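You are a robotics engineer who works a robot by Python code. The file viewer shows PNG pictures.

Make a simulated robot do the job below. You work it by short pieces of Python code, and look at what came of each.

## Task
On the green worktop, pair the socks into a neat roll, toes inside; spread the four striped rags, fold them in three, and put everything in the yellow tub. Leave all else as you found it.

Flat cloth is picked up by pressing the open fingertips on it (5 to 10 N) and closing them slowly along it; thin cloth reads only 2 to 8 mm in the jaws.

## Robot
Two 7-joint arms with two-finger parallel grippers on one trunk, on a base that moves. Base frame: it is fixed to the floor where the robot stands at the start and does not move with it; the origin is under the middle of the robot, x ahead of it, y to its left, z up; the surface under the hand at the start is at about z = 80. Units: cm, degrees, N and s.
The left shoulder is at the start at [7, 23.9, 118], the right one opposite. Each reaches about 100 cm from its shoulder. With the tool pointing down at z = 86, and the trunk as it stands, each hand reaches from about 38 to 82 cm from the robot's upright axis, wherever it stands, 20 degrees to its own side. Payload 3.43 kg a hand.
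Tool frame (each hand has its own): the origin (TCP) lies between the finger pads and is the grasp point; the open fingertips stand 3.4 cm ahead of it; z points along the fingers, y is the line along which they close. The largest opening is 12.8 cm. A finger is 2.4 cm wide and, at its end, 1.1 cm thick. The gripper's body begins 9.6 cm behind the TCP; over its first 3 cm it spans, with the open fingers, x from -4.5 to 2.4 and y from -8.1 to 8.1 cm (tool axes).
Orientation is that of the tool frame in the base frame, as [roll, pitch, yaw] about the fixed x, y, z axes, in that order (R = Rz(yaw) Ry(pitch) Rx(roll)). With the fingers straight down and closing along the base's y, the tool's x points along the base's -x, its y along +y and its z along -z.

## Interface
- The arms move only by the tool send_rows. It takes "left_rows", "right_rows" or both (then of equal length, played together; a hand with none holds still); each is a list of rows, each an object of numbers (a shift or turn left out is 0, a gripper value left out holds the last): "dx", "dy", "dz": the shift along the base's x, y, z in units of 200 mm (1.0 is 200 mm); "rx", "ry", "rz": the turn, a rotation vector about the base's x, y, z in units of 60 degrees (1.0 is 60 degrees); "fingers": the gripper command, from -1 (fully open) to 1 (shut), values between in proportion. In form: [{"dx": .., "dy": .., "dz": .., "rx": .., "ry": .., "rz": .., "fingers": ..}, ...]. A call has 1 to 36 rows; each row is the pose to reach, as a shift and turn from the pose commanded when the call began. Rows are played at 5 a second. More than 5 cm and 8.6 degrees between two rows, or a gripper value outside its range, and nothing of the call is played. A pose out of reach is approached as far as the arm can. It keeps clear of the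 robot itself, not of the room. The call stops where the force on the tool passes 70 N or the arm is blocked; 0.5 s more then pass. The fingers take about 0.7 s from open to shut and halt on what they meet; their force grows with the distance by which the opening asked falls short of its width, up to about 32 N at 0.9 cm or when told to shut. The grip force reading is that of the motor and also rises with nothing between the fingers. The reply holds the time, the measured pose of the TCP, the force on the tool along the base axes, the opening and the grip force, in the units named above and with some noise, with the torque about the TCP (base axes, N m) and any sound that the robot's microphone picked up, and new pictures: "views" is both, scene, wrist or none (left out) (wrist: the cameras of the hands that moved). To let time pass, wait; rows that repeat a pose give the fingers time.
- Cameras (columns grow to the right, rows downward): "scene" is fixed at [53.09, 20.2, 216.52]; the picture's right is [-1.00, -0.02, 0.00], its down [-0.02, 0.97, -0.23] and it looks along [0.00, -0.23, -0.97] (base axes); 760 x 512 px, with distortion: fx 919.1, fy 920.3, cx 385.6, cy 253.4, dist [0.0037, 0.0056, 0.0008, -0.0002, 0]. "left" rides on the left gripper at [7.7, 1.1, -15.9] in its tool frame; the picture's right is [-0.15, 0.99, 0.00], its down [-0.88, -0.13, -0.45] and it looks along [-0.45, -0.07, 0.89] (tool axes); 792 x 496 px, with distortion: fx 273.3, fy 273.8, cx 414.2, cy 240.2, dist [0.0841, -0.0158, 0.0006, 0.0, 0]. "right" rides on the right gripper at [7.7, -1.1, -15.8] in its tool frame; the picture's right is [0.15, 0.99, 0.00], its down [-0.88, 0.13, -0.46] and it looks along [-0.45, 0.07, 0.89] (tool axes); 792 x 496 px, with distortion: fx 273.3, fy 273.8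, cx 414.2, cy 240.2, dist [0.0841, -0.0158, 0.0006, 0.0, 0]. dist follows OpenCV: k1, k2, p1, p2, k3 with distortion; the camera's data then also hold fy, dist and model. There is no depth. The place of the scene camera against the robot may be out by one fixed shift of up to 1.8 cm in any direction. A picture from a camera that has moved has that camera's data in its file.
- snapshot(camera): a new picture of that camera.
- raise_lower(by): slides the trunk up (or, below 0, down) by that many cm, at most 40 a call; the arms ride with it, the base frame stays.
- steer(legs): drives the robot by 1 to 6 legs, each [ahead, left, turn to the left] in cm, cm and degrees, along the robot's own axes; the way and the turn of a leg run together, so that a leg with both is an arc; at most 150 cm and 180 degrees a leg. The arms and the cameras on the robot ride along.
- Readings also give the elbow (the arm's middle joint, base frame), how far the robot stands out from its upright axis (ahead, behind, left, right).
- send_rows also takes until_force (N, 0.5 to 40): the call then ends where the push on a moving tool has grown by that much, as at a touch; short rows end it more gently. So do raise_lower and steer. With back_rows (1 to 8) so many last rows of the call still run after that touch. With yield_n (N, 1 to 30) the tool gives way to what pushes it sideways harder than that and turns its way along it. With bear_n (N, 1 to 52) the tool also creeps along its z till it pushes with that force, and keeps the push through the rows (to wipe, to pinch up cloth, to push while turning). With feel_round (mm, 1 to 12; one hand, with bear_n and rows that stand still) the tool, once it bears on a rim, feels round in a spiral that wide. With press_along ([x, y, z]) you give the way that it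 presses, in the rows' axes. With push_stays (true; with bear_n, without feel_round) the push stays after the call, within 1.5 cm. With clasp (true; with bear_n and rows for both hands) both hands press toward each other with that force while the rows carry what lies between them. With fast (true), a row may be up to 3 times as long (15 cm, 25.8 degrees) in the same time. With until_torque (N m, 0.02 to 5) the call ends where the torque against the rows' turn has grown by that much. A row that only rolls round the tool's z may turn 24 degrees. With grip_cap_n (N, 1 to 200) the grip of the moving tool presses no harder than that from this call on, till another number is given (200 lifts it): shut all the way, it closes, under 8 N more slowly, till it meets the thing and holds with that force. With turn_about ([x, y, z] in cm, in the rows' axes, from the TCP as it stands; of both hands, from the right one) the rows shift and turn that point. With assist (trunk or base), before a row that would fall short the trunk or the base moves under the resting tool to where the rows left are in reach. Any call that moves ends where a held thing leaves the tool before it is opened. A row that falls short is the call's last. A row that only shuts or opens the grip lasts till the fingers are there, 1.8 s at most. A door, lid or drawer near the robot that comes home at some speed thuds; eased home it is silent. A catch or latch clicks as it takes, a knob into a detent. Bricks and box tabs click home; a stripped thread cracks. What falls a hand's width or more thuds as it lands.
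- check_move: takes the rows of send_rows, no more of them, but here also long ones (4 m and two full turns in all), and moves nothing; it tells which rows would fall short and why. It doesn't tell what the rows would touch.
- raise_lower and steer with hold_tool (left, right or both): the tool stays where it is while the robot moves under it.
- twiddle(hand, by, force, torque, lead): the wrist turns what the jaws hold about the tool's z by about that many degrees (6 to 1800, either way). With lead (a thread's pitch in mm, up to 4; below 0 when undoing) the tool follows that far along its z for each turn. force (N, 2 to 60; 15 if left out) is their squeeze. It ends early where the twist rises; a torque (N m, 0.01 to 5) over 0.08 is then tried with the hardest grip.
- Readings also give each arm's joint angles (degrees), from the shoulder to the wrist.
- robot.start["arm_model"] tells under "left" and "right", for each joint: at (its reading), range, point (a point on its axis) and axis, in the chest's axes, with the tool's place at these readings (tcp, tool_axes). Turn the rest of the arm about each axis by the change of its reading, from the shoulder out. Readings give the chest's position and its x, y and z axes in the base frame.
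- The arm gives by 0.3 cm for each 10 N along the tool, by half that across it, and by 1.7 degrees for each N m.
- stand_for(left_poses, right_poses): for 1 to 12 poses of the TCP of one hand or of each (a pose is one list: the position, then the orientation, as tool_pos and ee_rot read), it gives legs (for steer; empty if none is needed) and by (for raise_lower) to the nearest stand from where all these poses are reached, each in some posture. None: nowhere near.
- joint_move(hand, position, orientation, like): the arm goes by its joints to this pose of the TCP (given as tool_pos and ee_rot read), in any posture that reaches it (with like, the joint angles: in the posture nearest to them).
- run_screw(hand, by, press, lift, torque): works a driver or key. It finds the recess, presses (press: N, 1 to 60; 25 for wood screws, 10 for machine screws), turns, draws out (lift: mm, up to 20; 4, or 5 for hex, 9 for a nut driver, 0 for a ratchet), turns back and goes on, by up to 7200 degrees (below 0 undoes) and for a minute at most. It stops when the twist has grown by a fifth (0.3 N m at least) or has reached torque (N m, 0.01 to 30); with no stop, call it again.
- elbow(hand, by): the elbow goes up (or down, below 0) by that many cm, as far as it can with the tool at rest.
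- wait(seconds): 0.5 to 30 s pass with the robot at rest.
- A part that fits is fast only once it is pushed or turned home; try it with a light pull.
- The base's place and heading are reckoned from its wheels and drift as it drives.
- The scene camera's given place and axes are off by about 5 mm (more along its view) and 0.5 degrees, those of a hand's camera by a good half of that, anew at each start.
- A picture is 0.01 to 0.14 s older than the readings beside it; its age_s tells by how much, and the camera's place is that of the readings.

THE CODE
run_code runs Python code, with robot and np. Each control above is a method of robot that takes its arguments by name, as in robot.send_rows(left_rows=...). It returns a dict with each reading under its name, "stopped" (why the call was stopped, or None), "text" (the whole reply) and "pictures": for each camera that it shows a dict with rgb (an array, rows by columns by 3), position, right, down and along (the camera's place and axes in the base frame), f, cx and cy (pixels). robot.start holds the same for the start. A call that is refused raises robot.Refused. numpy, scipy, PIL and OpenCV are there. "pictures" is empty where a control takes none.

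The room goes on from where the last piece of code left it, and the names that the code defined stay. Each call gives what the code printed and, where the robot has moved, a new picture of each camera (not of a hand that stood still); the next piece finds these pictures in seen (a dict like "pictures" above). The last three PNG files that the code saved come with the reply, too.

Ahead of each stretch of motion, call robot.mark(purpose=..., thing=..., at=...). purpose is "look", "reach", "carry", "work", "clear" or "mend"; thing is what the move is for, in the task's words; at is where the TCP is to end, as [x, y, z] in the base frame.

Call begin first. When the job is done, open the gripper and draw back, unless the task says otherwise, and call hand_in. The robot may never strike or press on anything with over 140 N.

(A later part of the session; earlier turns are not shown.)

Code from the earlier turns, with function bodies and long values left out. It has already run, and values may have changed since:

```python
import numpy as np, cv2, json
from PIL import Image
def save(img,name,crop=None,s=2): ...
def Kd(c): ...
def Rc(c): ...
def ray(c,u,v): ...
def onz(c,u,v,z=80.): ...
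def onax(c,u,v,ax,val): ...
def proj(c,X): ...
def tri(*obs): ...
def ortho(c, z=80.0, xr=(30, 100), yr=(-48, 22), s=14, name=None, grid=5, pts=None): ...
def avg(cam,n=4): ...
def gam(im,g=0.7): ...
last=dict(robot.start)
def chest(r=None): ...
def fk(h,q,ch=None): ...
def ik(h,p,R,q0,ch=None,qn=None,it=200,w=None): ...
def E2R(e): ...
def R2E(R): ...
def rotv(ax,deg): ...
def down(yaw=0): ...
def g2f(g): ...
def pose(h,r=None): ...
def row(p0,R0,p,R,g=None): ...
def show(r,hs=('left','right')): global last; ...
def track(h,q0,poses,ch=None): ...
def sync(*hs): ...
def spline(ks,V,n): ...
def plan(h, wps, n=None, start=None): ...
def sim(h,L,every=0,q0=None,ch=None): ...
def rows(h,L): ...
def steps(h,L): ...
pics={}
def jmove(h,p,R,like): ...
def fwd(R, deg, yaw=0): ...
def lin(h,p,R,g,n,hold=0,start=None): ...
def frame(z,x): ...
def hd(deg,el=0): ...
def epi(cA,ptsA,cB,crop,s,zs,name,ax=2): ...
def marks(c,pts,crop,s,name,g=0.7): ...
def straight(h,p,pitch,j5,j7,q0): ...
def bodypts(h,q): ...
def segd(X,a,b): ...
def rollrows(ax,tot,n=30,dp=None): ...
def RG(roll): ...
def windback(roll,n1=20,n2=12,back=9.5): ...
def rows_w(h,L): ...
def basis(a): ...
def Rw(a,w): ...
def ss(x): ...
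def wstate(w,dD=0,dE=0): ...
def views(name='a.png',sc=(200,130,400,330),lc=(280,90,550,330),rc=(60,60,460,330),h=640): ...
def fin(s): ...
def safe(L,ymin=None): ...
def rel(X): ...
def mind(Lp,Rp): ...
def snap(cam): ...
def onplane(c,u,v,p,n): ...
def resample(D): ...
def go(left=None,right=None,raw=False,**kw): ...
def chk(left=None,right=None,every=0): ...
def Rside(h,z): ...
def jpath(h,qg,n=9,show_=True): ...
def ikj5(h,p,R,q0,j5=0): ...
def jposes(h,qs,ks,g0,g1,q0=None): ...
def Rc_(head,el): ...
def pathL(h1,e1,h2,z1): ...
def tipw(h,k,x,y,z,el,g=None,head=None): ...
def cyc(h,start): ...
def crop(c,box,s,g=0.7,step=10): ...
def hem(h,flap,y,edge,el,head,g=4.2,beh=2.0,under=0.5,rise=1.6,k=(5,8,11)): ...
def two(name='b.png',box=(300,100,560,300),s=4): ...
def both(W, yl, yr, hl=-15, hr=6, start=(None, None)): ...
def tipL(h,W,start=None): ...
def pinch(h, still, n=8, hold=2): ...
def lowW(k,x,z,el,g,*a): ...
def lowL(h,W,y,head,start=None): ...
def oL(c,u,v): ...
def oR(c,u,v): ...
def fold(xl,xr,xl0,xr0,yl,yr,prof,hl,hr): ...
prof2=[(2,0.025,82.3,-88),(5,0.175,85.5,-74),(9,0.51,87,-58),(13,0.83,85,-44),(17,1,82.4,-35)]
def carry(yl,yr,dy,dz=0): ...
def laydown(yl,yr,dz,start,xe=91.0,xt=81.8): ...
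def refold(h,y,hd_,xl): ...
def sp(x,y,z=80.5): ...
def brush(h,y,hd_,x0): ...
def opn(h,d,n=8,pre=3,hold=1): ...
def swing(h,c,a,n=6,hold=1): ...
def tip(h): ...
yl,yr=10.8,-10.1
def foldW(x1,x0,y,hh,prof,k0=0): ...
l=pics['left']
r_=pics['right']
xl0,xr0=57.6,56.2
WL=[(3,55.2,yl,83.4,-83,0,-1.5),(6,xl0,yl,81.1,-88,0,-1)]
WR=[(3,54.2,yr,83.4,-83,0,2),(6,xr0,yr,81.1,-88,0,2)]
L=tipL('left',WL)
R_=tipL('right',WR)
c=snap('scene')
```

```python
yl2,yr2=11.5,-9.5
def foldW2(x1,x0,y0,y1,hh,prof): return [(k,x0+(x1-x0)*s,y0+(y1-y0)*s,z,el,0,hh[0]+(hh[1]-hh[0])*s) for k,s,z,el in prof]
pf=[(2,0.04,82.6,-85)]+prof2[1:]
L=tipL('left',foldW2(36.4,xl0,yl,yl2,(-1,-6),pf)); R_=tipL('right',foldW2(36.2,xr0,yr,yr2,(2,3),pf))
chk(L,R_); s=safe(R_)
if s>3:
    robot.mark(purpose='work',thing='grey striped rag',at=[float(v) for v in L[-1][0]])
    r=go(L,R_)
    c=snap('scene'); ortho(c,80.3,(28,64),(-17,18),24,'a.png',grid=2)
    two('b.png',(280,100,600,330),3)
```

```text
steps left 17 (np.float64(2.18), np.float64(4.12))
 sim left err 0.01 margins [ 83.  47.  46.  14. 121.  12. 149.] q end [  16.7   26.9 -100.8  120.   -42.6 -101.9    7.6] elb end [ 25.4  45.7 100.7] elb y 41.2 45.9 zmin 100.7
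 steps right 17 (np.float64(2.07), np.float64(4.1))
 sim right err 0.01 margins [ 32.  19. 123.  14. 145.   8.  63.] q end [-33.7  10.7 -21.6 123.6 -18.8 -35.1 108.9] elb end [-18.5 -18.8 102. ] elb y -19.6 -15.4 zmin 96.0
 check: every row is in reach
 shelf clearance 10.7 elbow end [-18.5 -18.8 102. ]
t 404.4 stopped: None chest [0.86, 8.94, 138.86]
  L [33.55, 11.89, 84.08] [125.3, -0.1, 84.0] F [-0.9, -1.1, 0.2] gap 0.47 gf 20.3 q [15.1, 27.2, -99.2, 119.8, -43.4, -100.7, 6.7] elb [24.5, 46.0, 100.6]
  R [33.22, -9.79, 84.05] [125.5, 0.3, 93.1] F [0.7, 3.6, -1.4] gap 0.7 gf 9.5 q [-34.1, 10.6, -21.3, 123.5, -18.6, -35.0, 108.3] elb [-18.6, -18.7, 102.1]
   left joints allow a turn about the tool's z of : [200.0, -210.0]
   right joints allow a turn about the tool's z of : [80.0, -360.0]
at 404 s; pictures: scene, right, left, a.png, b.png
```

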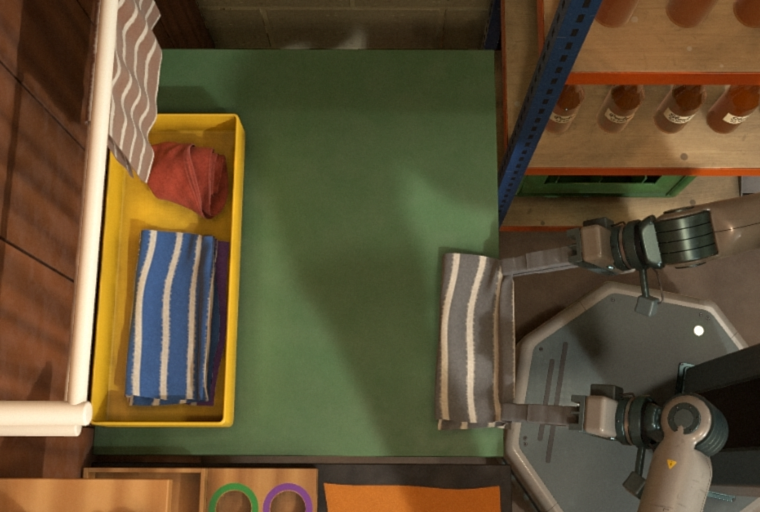

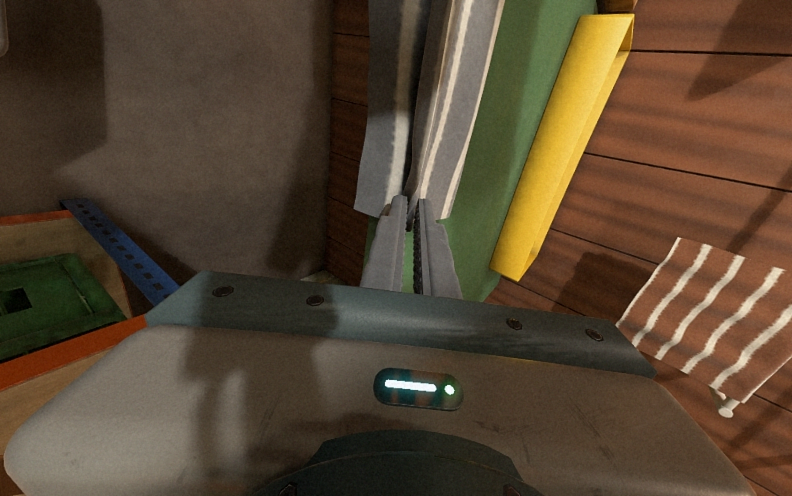

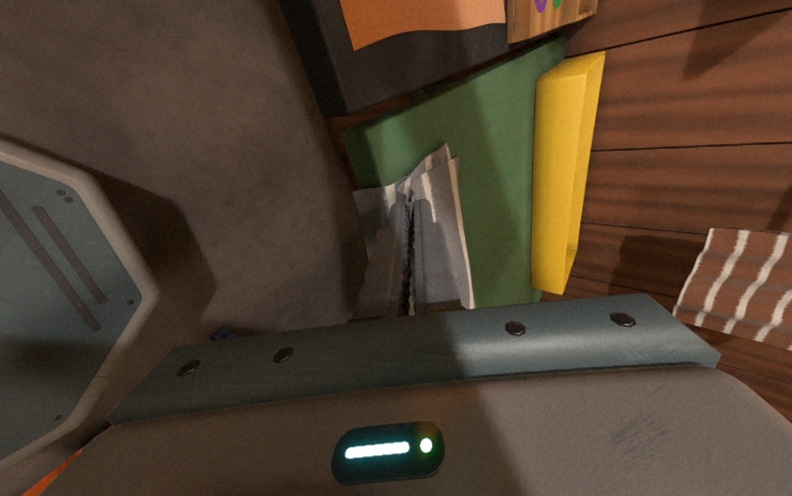

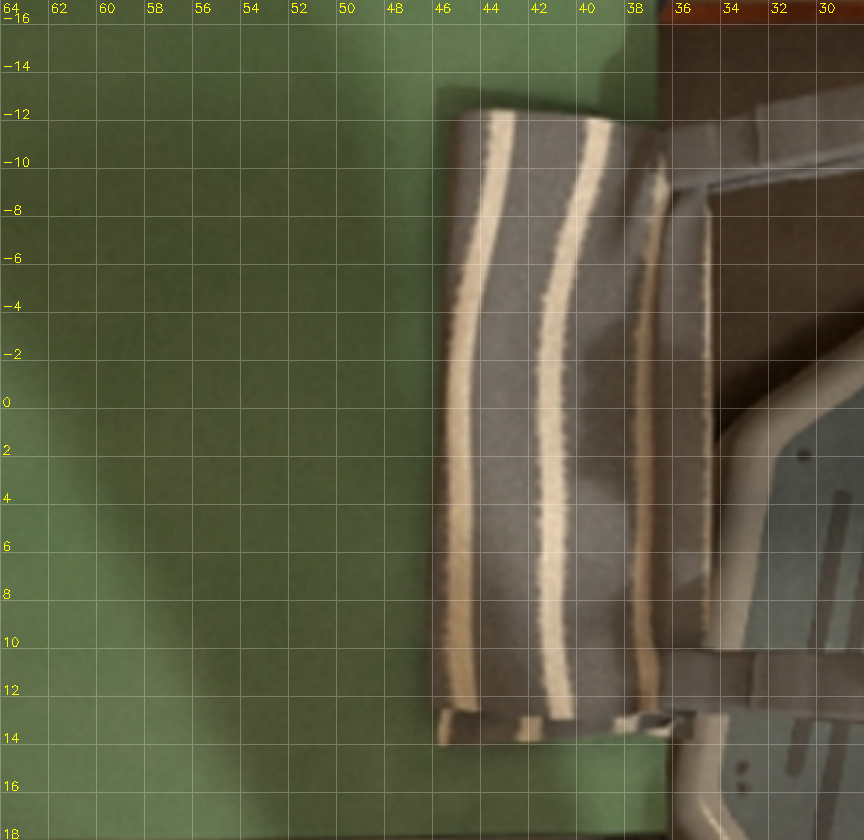

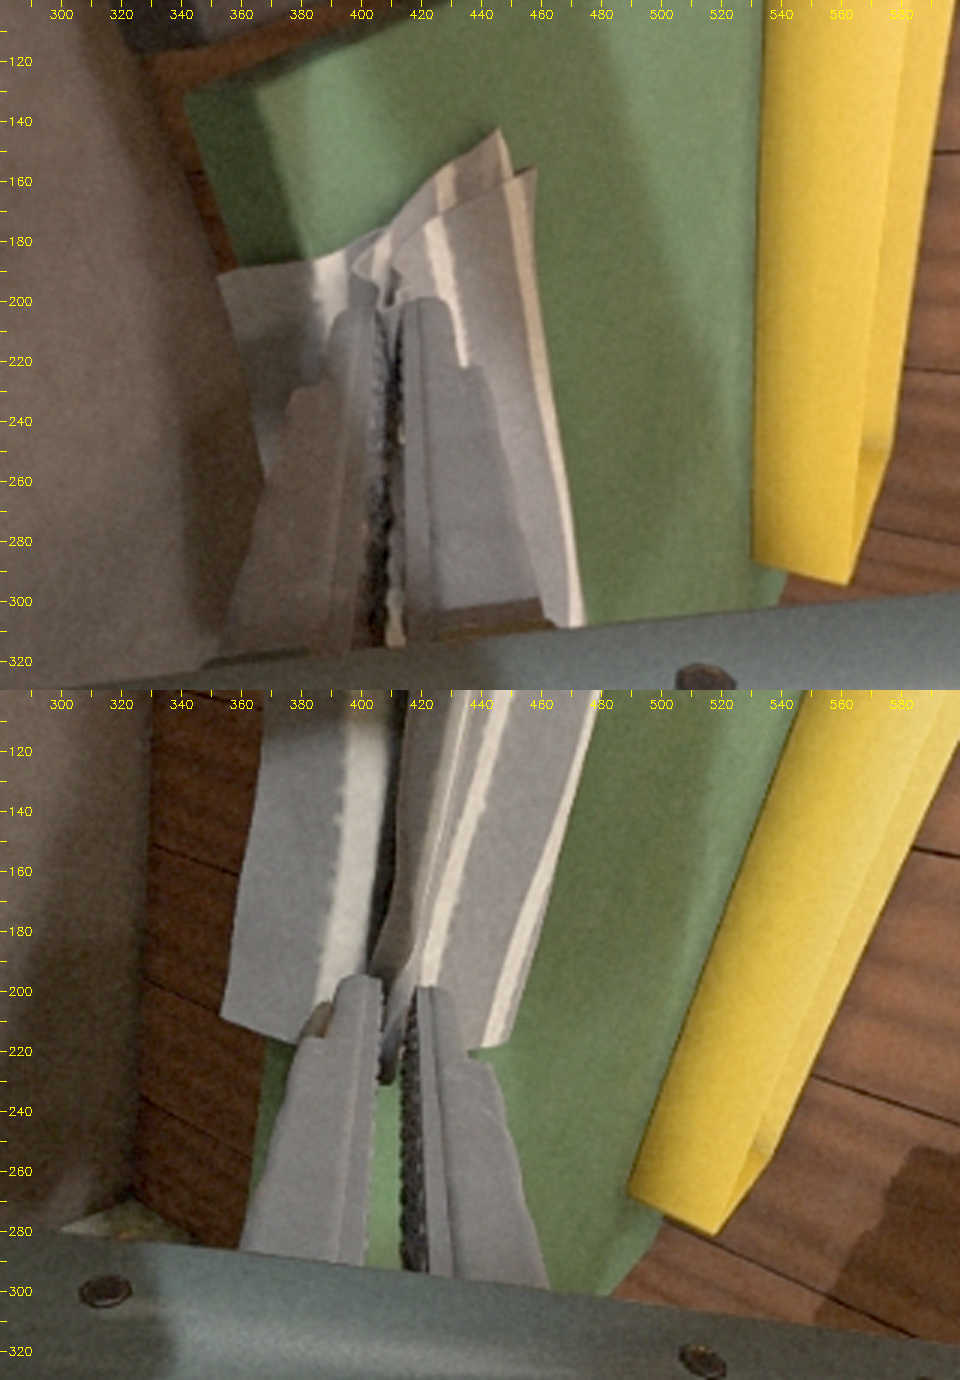

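```python
ys_l,ys_r=11.3,-9.3
A=lowL('left',[(2,36.4,82.2,-35,3),(5,32.3,82,-30,5.5),(9,31.9,76.8,-25,7.2)],ys_l,-6)
B=lowL('right',[(2,36.2,82.2,-35,3),(5,32.3,82,-30,5.5),(9,31.9,76.8,-25,7.2)],ys_r,3)
SC=[(3,35.65,76.8,-23,7.2),(5,35.6,77.9,-22,6.4),(8,34.9,79.2,-20,5),(11,35.7,79.9,-20,4),(13,35.9,80.3,-20,2.4),(17,36,80.5,-20,0)]
A1=lowL('left',SC,ys_l,-6,start=A[-1]); B1=lowL('right',SC,ys_r,3,start=B[-1])
def carry2(yl,yr,dy,dz,start):
    P=[(3,37.3,84.5,-20,0),(7,44,91,-18,.1),(12,56,96.5,-18,.35),(19,76,99+dz/4,-20,.8),(24,87,97.7+dz/2,-22,1),(28,90.3,93+dz,-28,1)]
    return both([(k,x,z,el,0,-6,3,yl+dy*s,yr+dy*s) for k,x,z,el,s in P],0,0,start=start)
A2,B2=carry2(ys_l,ys_r,-2.4,2.2,(A1[-1],B1[-1]))
A3,B3,A4,B4=laydown(8.9,-11.7,2.2,(A2[-1],B2[-1]))
LL=A+A1+A2+A3+A4; RR=B+B1+B2+B3+B4
for h,X in(('left',LL),('right',RR)):
    q=np.array(last[h+'_joint angles'],float)
    for i,(p,R,g) in enumerate(X):
        q,e,el=ik(h,p,R,q,it=30)
        if i%5==0: print(h,i,np.round(p,1),np.round(q),round(float(np.max(e)),2),np.round(el,1))
safe(RR)
```

```text
left 0 [34.1 11.7 84.8] [  16.   27.  -98.  120.  -42. -101.    6.] 0.0 [ 24.7  46.  100.8]
left 5 [30.6 11.6 85.4] [  13.   25. -103.  118.  -54. -104.    8.] 0.0 [22.2 45.2 99.7]
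left 10 [33.1 11.6 81.5] [  14.   25. -103.  108.  -56.  -99.   15.] 0.0 [22.7 44.6 99.7]
left 15 [32.8 11.6 82.6] [  13.   24. -104.  107.  -59. -101.   15.] 0.01 [22.5 44.5 99.6]
left 20 [33.2 11.6 82.8] [  14.   25. -104.  107.  -59. -101.   14.] 0.0 [22.7 44.5 99.7]
left 25 [32.8 11.6 81.7] [  13.   24. -104.  105.  -60. -100.   16.] 0.0 [22.3 44.2 99.4]
left 30 [36.8 11.6 88.9] [  18.   27. -102.  118.  -58. -103.    7.] 0.0 [ 25.8  45.5 101. ]
left 35 [47.6 11.1 95.8] [ 28.  30. -94. 124. -46. -99.   1.] 0.0 [ 32.8  46.4 104.8]
left 40 [61.4 10.3 99.4] [ 40.  32. -86. 117. -29. -88.   0.] 0.0 [ 39.3  46.4 110. ]
left 45 [ 75.4   9.6 100.7] [ 50.  29. -81.  99. -16. -72.  -0.] 0.0 [ 44.2  44.  114.3]
left 50 [85.1  9.2 99.5] [ 55.  24. -80.  79.  -9. -57.  -2.] 0.0 [ 47.   40.  116.5]
left 55 [88.1  9.2 94.9] [ 57.  20. -81.  66.  -0. -49.  -6.] 0.0 [ 47.8  36.7 116.8]
left 60 [85.1  9.1 90.8] [ 60.  19. -83.  63.  26. -52. -21.] 0.0 [ 48.9  35.7 118.5]
left 65 [80.7  9.1 87.4] [ 60.  18. -83.  61.  43. -58. -32.] 0.01 [ 49.2  34.6 118.8]
left 70 [80.3  9.1 89.6] [ 62.  19. -83.  64.  44. -62. -31.] 0.0 [ 49.6  35.6 119.8]
right 0 [33.9 -9.5 84.8] [-33.  10. -22. 124. -18. -36. 108.] 0.0 [-18.1 -18.7 101.6]
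right 5 [30.6 -9.5 85.4] [-40.   9. -19. 123. -23. -22. 110.] 0.0 [-22.5 -16.9 104.3]
right 10 [33.1 -9.5 81.5] [-37.   5. -16. 112. -26. -10. 112.] 0.0 [-20.  -14.6 102.6]
right 15 [32.8 -9.5 82.6] [-38.   4. -14. 112. -27.  -5. 111.] 0.01 [-20.7 -13.6 103.1]
right 20 [33.2 -9.5 82.8] [-38.   4. -14. 112. -27.  -5. 112.] 0.0 [-20.4 -13.7 102.9]
right 25 [32.8 -9.5 81.7] [-38.   3. -13. 110. -27.  -3. 112.] 0.0 [-20.4 -13.2 102.9]
right 30 [36.8 -9.5 88.9] [-34.   7. -18. 121. -25. -17. 111.] 0.0 [-18.5 -16.3 101.7]
right 35 [ 47.6 -10.   95.8] [-17.   9. -23. 124. -18. -35. 110.] 0.0 [ -7.1 -19.5  97.3]
right 40 [ 61.4 -10.8  99.4] [  4.   7. -24. 113. -10. -44. 108.] 0.0 [  8.1 -20.7  96.5]
right 45 [ 75.3 -11.5 100.7] [ 22.   4. -24.  91.  -5. -42. 108.] 0.0 [ 21.5 -20.6 100.5]
right 50 [ 85.  -11.9  99.5] [ 36.   0. -25.  67.  -1. -35. 107.] 0.0 [ 30.3 -19.6 106. ]
right 55 [ 88.1 -11.9  94.9] [ 43.  -2. -26.  49.   3. -31. 105.] 0.0 [ 34.4 -18.3 109.8]
right 60 [ 85.1 -11.8  90.8] [ 47.  -3. -28.  45.  11. -48. 101.] 0.0 [ 36.2 -18.2 111.8]
right 65 [ 80.7 -11.8  87.4] [ 48.  -4. -28.  42.  14. -62.  99.] 0.01 [ 37.  -17.7 112.8]
right 70 [ 80.3 -11.8  89.6] [ 48.  -3. -28.  48.  14. -67. 100.] 0.0 [ 36.7 -18.3 112.4]
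 shelf clearance 7.8 elbow end [ 31.6 -21.4 107.4]
at 404 s; pictures: none, as the robot has not moved
```

```python
chk(A,B); s=safe(B)
if s>3:
    robot.mark(purpose='reach',thing='grey striped rag',at=[float(v) for v in A[-1][0]])
    r=go(A,B)
    c=snap('scene'); ortho(c,80.3,(28,52),(-17,18),24,'a.png',grid=2)
    two('b.png',(280,100,600,330),3)
```

```text
steps left 9 (np.float64(1.78), np.float64(2.09))
 sim left err 0.01 margins [ 77.  47.  43.  22. 107.  10. 158.] q end [  11.4   24.2 -104.   108.4  -56.8 -101.2   14.1] elb end [21.2 44.5 99.2] elb y 44.5 46.0 zmin 99.2
 steps right 9 (np.float64(1.69), np.float64(2.09))
 sim right err 0.01 margins [ 26.  28. 125.  19. 138.  77.  61.] q end [-40.1   5.3 -15.1 113.4 -26.1  -9.3 111.4] elb end [-22.2 -14.5 104.1] elb y -18.7 -14.5 zmin 101.4
 check: every row is in reach
 shelf clearance 12.7 elbow end [-22.2 -14.5 104.1]
t 407.6 stopped: None chest [0.79, 8.96, 138.88]
  L [30.21, 11.79, 81.23] [115.2, 0.1, 84.2] F [0.0, 0.4, 1.0] gap 7.28 gf 0.0 q [5.3, 25.1, -96.7, 108.1, -61.1, -95.8, 11.1] elb [17.8, 45.7, 98.9]
  R [30.2, -9.63, 81.15] [115.0, 0.2, 93.2] F [1.4, 2.3, -1.5] gap 7.32 gf 0.1 q [-40.5, 5.3, -14.7, 112.9, -26.3, -8.1, 111.3] elb [-22.1, -14.5, 104.4]
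   left joints allow a turn about the tool's z of : [190.0, -170.0]
   right joints allow a turn about the tool's z of : [150.0, -360.0]
at 408 s; pictures: scene, right, left, a.png, b.png
```

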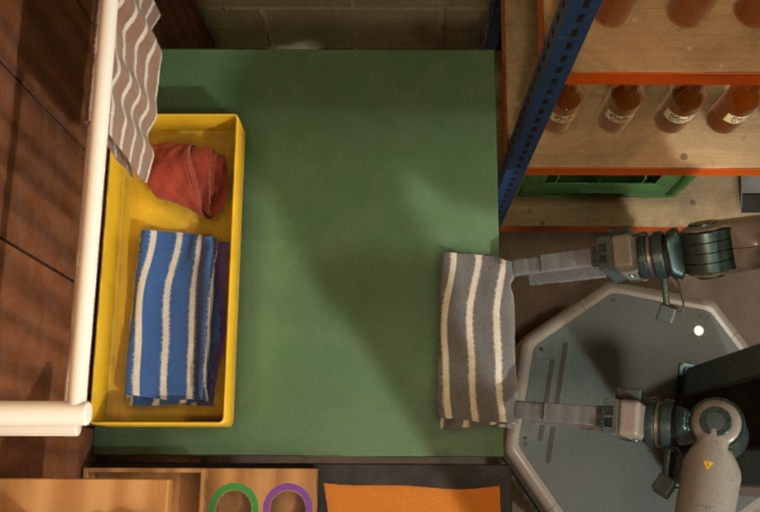

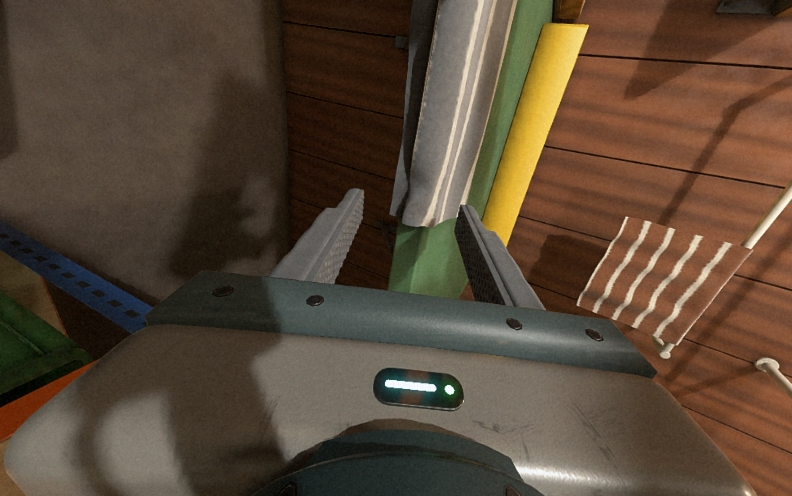

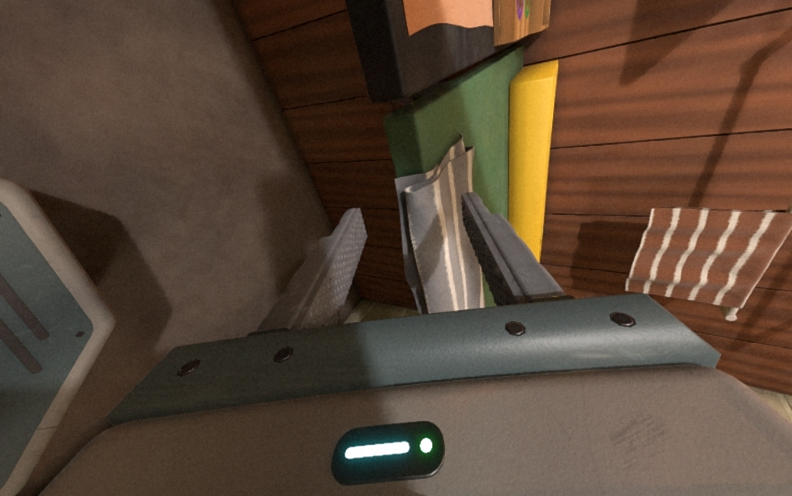

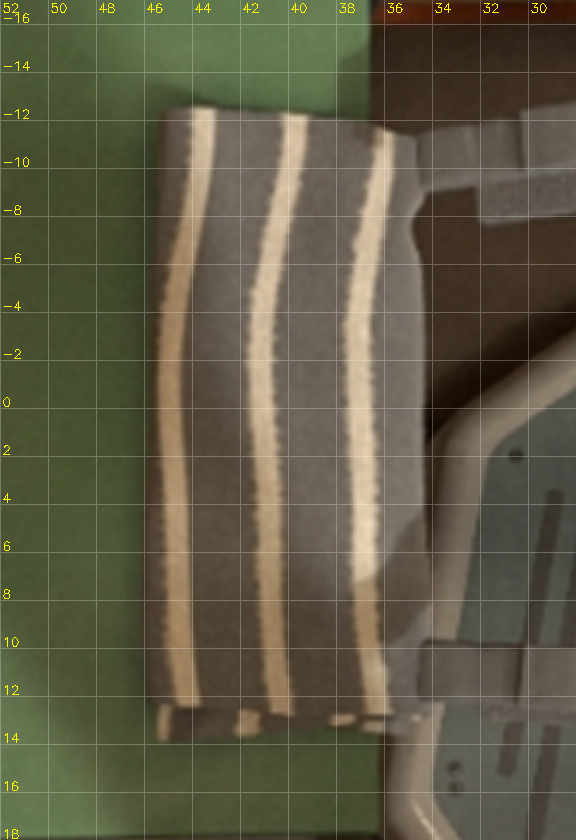

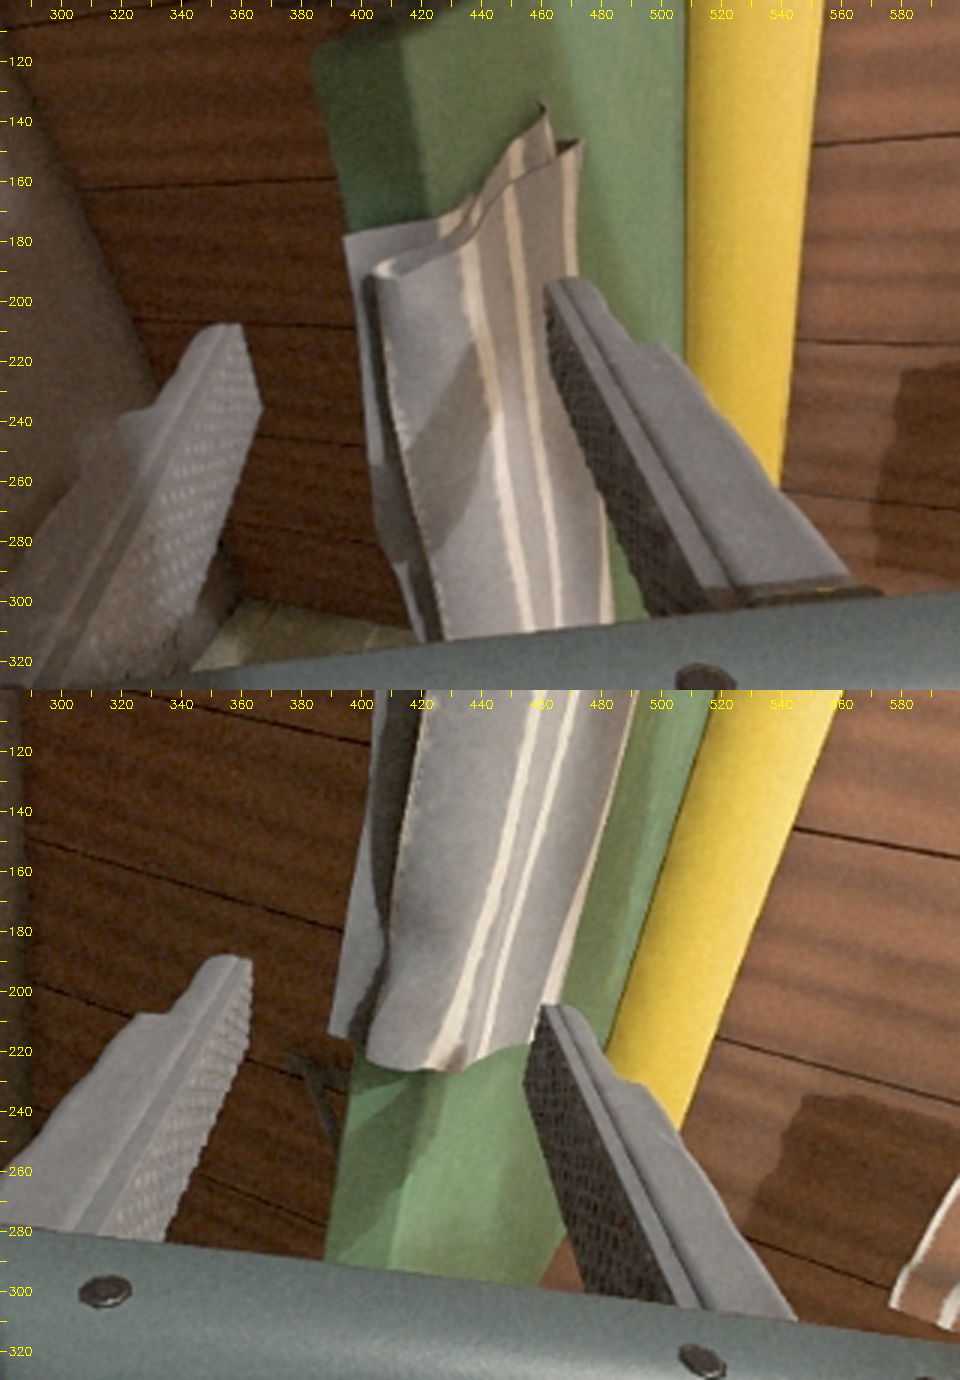

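```python
l=pics['left']; r_=pics['right']
for x in (34.5,35.2): print(np.round(onax(*oL(l,394,179),0,x),2),np.round(onax(*oL(l,401,235),0,x),2),np.round(onax(*oR(r_,390,213),0,x),2),np.round(onax(*oR(r_,396,180),0,x),2))
SC=[(3,35.65,77.0,-23,7.2),(5,35.6,78.0,-22.5,6.4),(8,34.9,79.2,-22,5),(11,35.7,79.9,-22,4)]
A1=lowL('left',SC,11.1,-6); B1=lowL('right',SC,-9.2,3)
chk(A1,B1); s=safe(B1)
```

```text
[34.5  13.91 78.22] [34.5   8.74 77.59] [ 34.5  -10.5   77.47] [34.5  -7.69 77.55]
[35.2  13.63 77.78] [35.2   8.24 77.13] [ 35.2  -10.78  77.14] [35.2  -7.87 77.22]
 steps left 11 (np.float64(1.64), np.float64(0.83))
 sim left err 0.01 margins [ 73.  48.  51.  35. 102.  20. 161.] q end [  8.1  25.6 -95.6 109.1 -61.1 -95.    9.8] elb end [19.4 45.8 99.3] elb y 45.6 45.8 zmin 99.1
 steps right 11 (np.float64(1.64), np.float64(0.83))
 sim right err 0.01 margins [ 27.  28. 131.  31. 138. 105.  60.] q end [-37.    4.9 -15.5 113.3 -26.   -9.3 111.5] elb end [-20.3 -14.4 102.8] elb y -14.5 -14.2 zmin 102.2
 check: every row is in reach
 shelf clearance 13.3 elbow end [-20.3 -14.4 102.8]
at 408 s; pictures: scene
```

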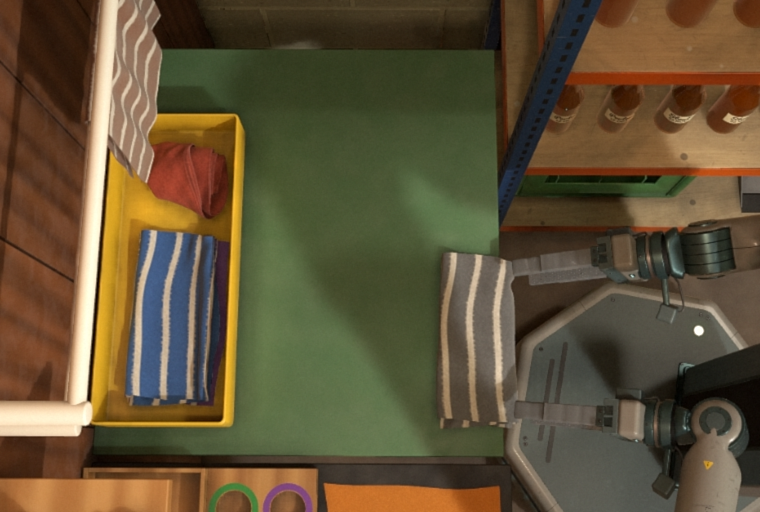

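```python
SC=[(3,35.65,76.5,-23,7.2),(6,35.6,78.0,-22.5,6.4),(9,34.9,79.2,-22,5),(12,35.7,79.9,-22,4)]
A1=lowL('left',SC,11.1,-6); B1=lowL('right',SC,-9.2,3)
if safe(B1)>3:
    r=go(A1,B1)
    two('b.png',(280,100,600,330),3)
```

```text
shelf clearance 13.3 elbow end [-20.3 -14.4 102.8]
t 410.6 stopped: None chest [0.82, 8.96, 138.83]
  L [33.2, 11.57, 82.76] [112.2, -0.1, 84.2] F [-1.0, -0.3, 0.1] gap 4.16 gf 0.1 q [7.5, 25.6, -95.6, 109.0, -61.7, -95.4, 9.9] elb [19.5, 45.8, 99.1]
  R [33.2, -9.45, 82.72] [112.2, 0.3, 93.1] F [1.4, 2.1, -2.0] gap 3.91 gf 0.1 q [-37.6, 4.7, -15.1, 113.3, -25.2, -8.6, 110.1] elb [-20.3, -14.3, 103.1]
   left joints allow a turn about the tool's z of : [190.0, -170.0]
   right joints allow a turn about the tool's z of : [150.0, -360.0]
at 411 s; pictures: scene, right, left, b.png
```

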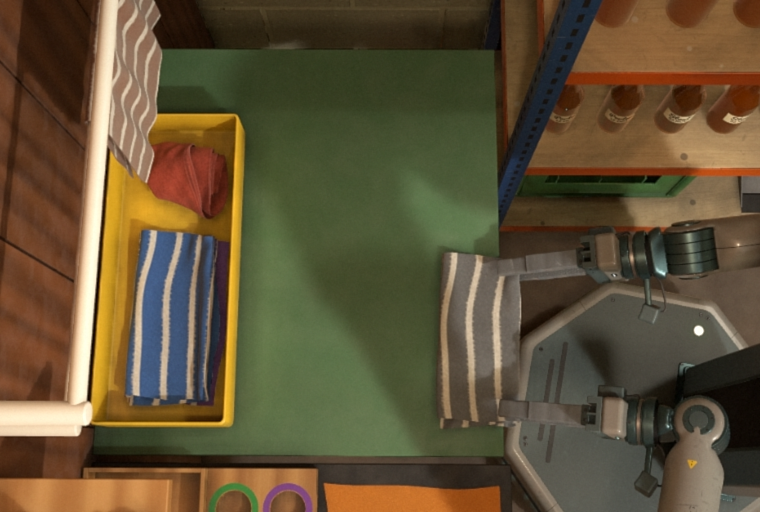

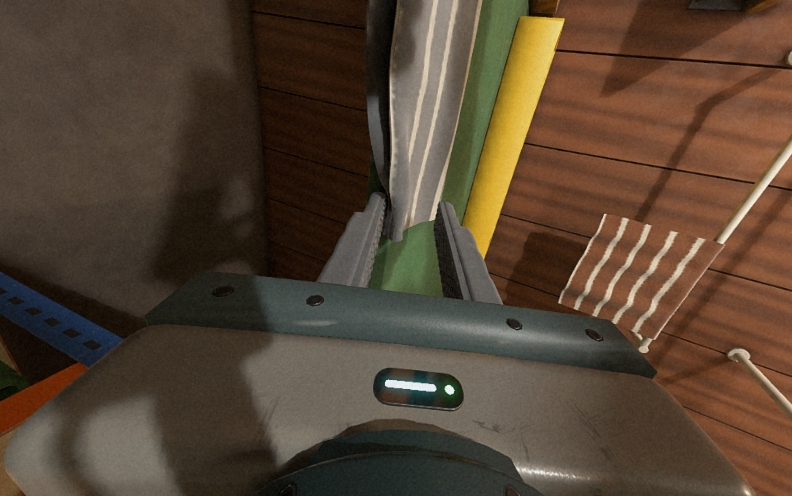

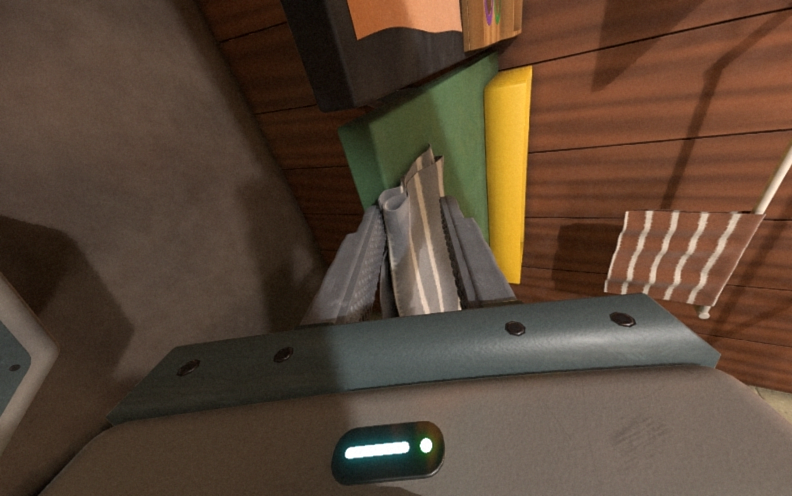

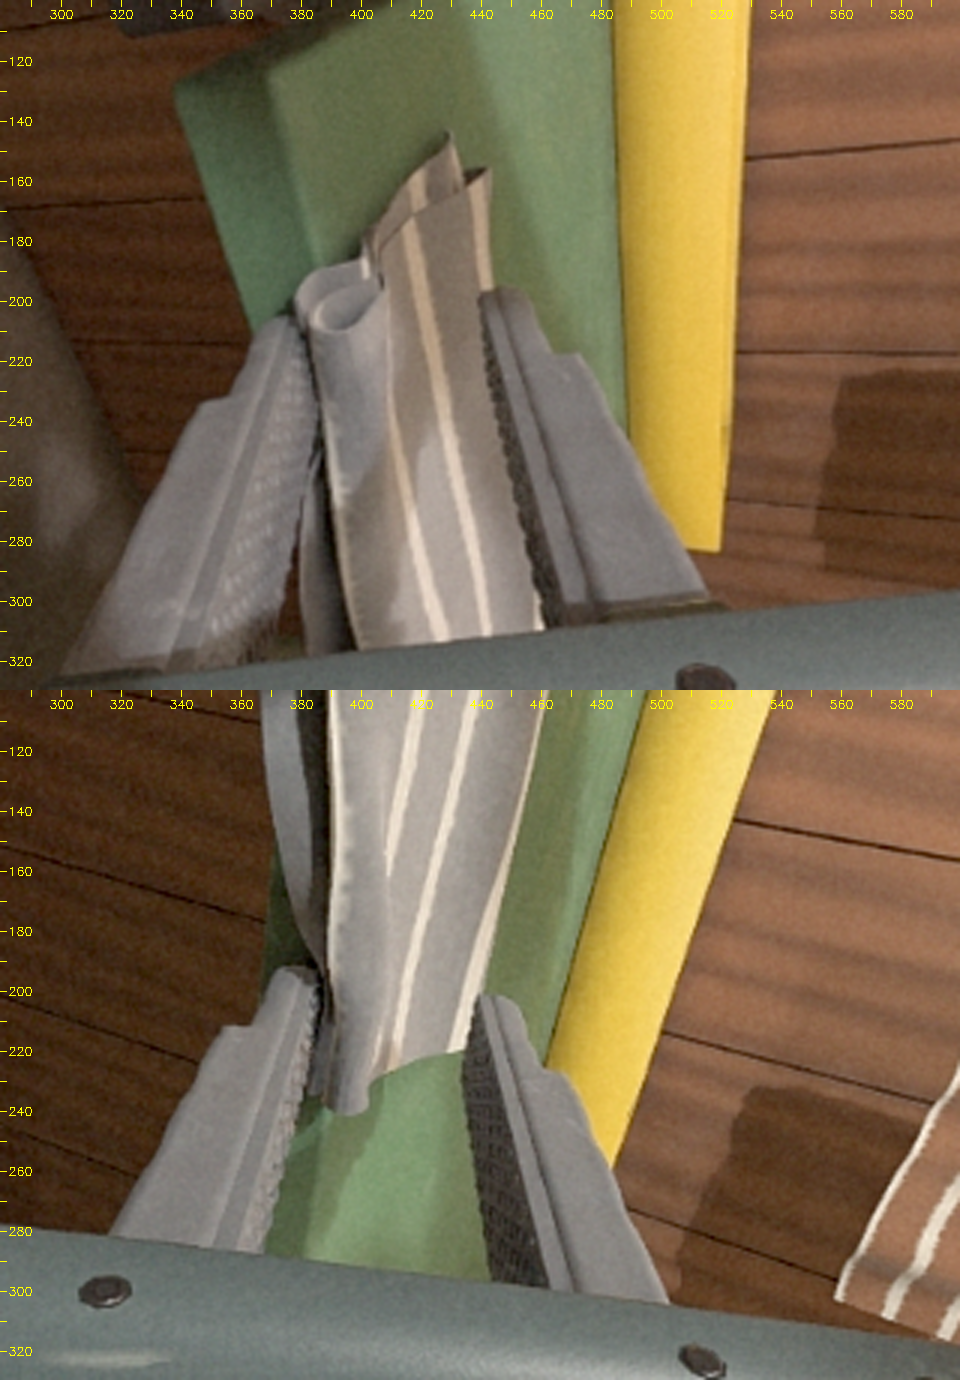

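```python
two('b.png',(350,170,450,270),8)
```

```text
at 411 s; pictures: b.png
```

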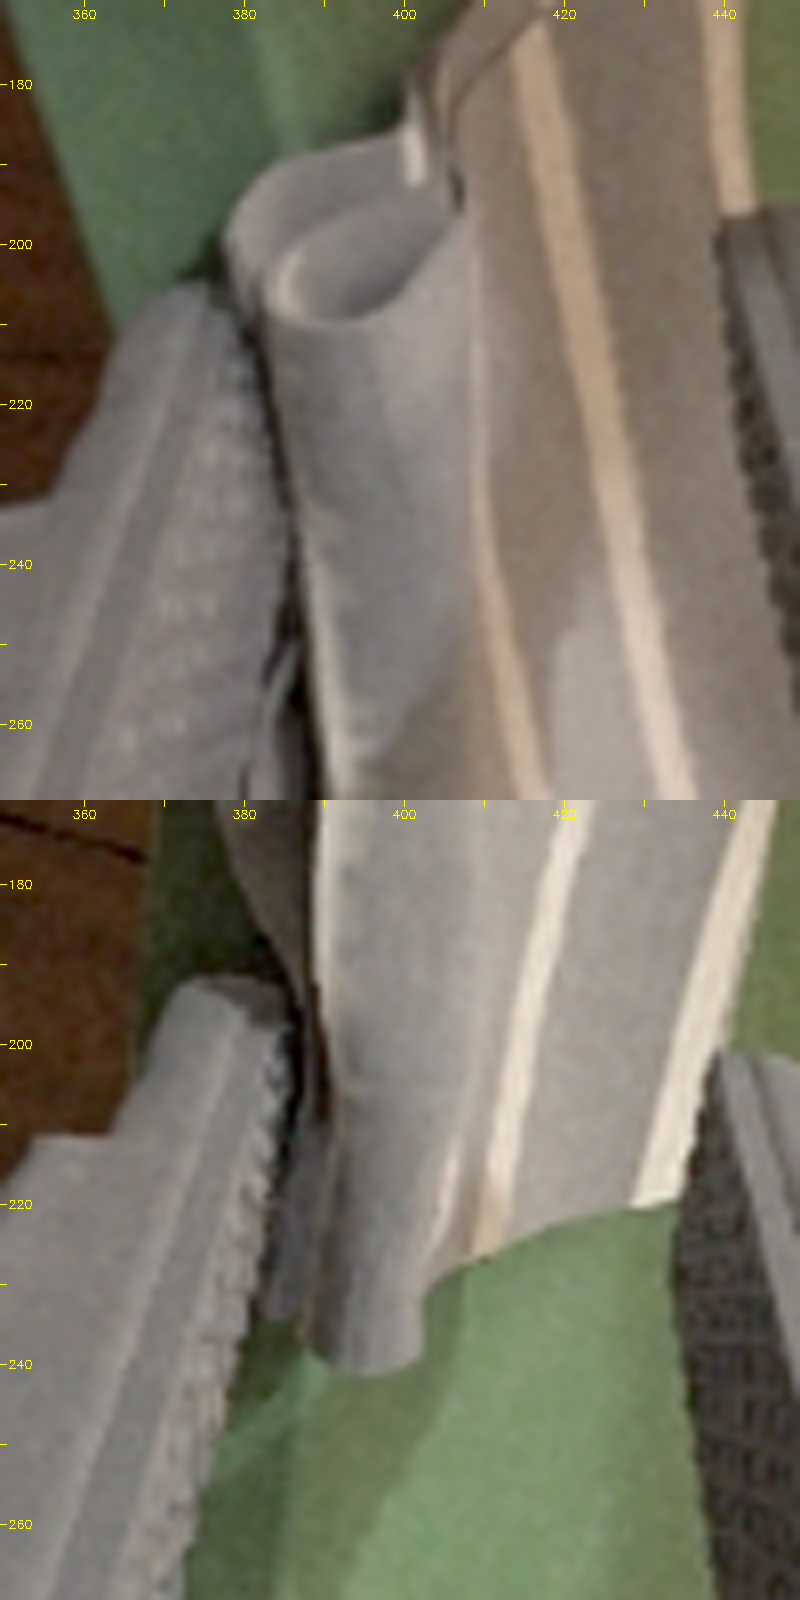

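```python
l=pics['left']
for uv in [(402,185),(392,188),(384,191),(378,199),(380,207)]:
    print(uv,[np.round(onax(*oL(l,*uv),1,y),2) for y in (13.0,13.6)])
for uv in [(405,194),(392,197),(383,204),(390,210),(405,199)]:
    print('top',uv,[np.round(onax(*oL(l,*uv),1,y),2) for y in (12.7,13.2)])
p,R=pose('left'); print('lower tip', p+3.4*R[:,2]-2.08*R[:,1], 'outer corner',p+3.4*R[:,2]-2.08*R[:,1]+1.2*R[:,0], proj(l,np.array([p+3.4*R[:,2]-2.08*R[:,1]+1.2*R[:,0],p+1.4*R[:,2]-2.08*R[:,1]+1.2*R[:,0],p+3.4*R[:,2]-2.08*R[:,1]-1.2*R[:,0],p+1.4*R[:,2]-2.08*R[:,1]-1.2*R[:,0]])))
c=snap('scene'); ortho(c,81,(28,52),(-17,18),24,'a.png',grid=2)
```

```text
(402, 185) [array([38.1, 13. , 80.3]), array([36.69, 13.6 , 81.04])]
(392, 188) [array([37.58, 13.  , 79.66]), array([36.2 , 13.6 , 80.45])]
(384, 191) [array([37.05, 13.  , 79.2 ]), array([35.72, 13.6 , 80.03])]
(378, 199) [array([35.67, 13.  , 79.38]), array([34.44, 13.6 , 80.2 ])]
(380, 207) [array([34.43, 13.  , 80.19]), array([33.3 , 13.6 , 80.94])]
top (405, 194) [array([37.09, 12.7 , 80.92]), array([36.02, 13.2 , 81.47])]
top (392, 197) [array([36.6 , 12.7 , 80.03]), array([35.56, 13.2 , 80.65])]
top (383, 204) [array([35.46, 12.7 , 79.82]), array([34.49, 13.2 , 80.45])]
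top (390, 210) [array([34.57, 12.7 , 80.82]), array([33.65, 13.2 , 81.39])]
top (405, 199) [array([36.25, 12.7 , 81.27]), array([35.23, 13.2 , 81.81])]
lower tip [35.55052538 11.3368745  79.5495354 ] outer corner [35.67179275 12.53072953 79.55162979] [[383.58956449 205.72645413]
 [380.65269385 215.93090258]
 [389.68990669 234.52130434]
 [387.44941385 246.74412088]]
at 411 s; pictures: a.png
```

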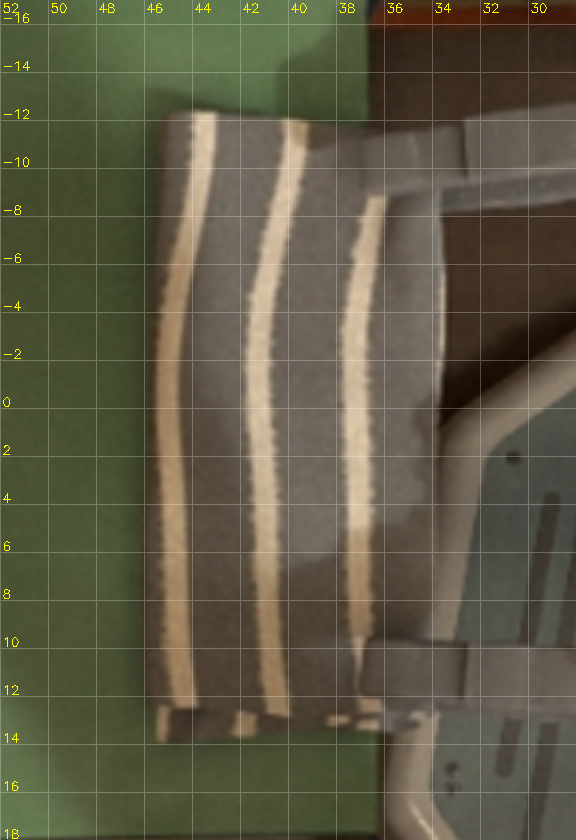

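```python
CL=[(2,35.9,80.3,-22,2.4),(6,36,80.5,-22,0)]
A1=lowL('left',CL,11.1,-6); B1=lowL('right',CL,-9.2,3)
r=go(A1+[A1[-1]]*2,B1+[B1[-1]]*2)
two('b.png',(280,100,600,330),3)
def carry2(yl,yr,dy,dz,start=(None,None)):
    P=[(3,37.3,84.5,-21,0),(7,44,91,-19,.1),(12,56,96.5,-18,.35),(19,76,99+dz/3,-20,.8),(24,87,97.7+dz*.75,-22,1),(28,90.3,93+dz,-28,1)]
    return both([(k,x,z,el,0,-6,3,yl+dy*s,yr+dy*s) for k,x,z,el,s in P],0,0,start=start)
A2,B2=carry2(11.1,-9.2,-2.2,2.2)
A3,B3,A4,B4=laydown(8.9,-11.4,2.2,(A2[-1],B2[-1]))
chk(A2+A3,B2+B3); safe(B2+B3+B4)
c=snap('scene'); ortho(c,83,(72,100),(-34,18),18,'a.png',grid=2)
```

```text
t 412.6 stopped: None chest [0.8, 8.99, 138.86]
  L [32.75, 11.58, 81.51] [112.2, -0.1, 84.1] F [-0.5, -0.2, 0.5] gap 0.84 gf 21.6 q [7.5, 25.1, -96.5, 106.6, -61.7, -95.2, 11.9] elb [19.3, 45.4, 99.0]
  R [32.8, -9.45, 81.62] [111.5, 0.4, 93.2] F [1.6, 3.0, 3.3] gap 0.4 gf 31.9 q [-37.8, 3.7, -13.9, 110.7, -25.4, -5.0, 109.8] elb [-20.3, -13.69, 103.2]
   left_mean force : [-0.5, -0.24, 0.79]
   right_mean force : [1.3, 2.87, 2.85]
   left joints allow a turn about the tool's z of : [200.0, -170.0]
   right joints allow a turn about the tool's z of : [160.0, -360.0]
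 steps left 41 (np.float64(3.08), np.float64(5.18))
 sim left err 0.01 margins [ 74.  40.  51.  20. 103.  18. 136.] q end [ 56.8  16.9 -75.4  60.5  39.2 -61.4 -35.7] elb end [ 48.   34.4 116.8] elb y 34.4 46.8 zmin 99.2
 steps right 41 (np.float64(3.08), np.float64(5.18))
 sim right err 0.01 margins [ 29.  18. 121.  19. 139.  53.  62.] q end [ 47.7  -4.3 -25.9  42.   12.7 -62.4  98.2] elb end [ 36.8 -17.1 112.6] elb y -20.1 -14.1 zmin 96.2
 check: every row is in reach
 shelf clearance 8.7 elbow end [ 31.5 -20.5 107.2]
at 413 s; pictures: scene, right, left, b.png, a.png
```

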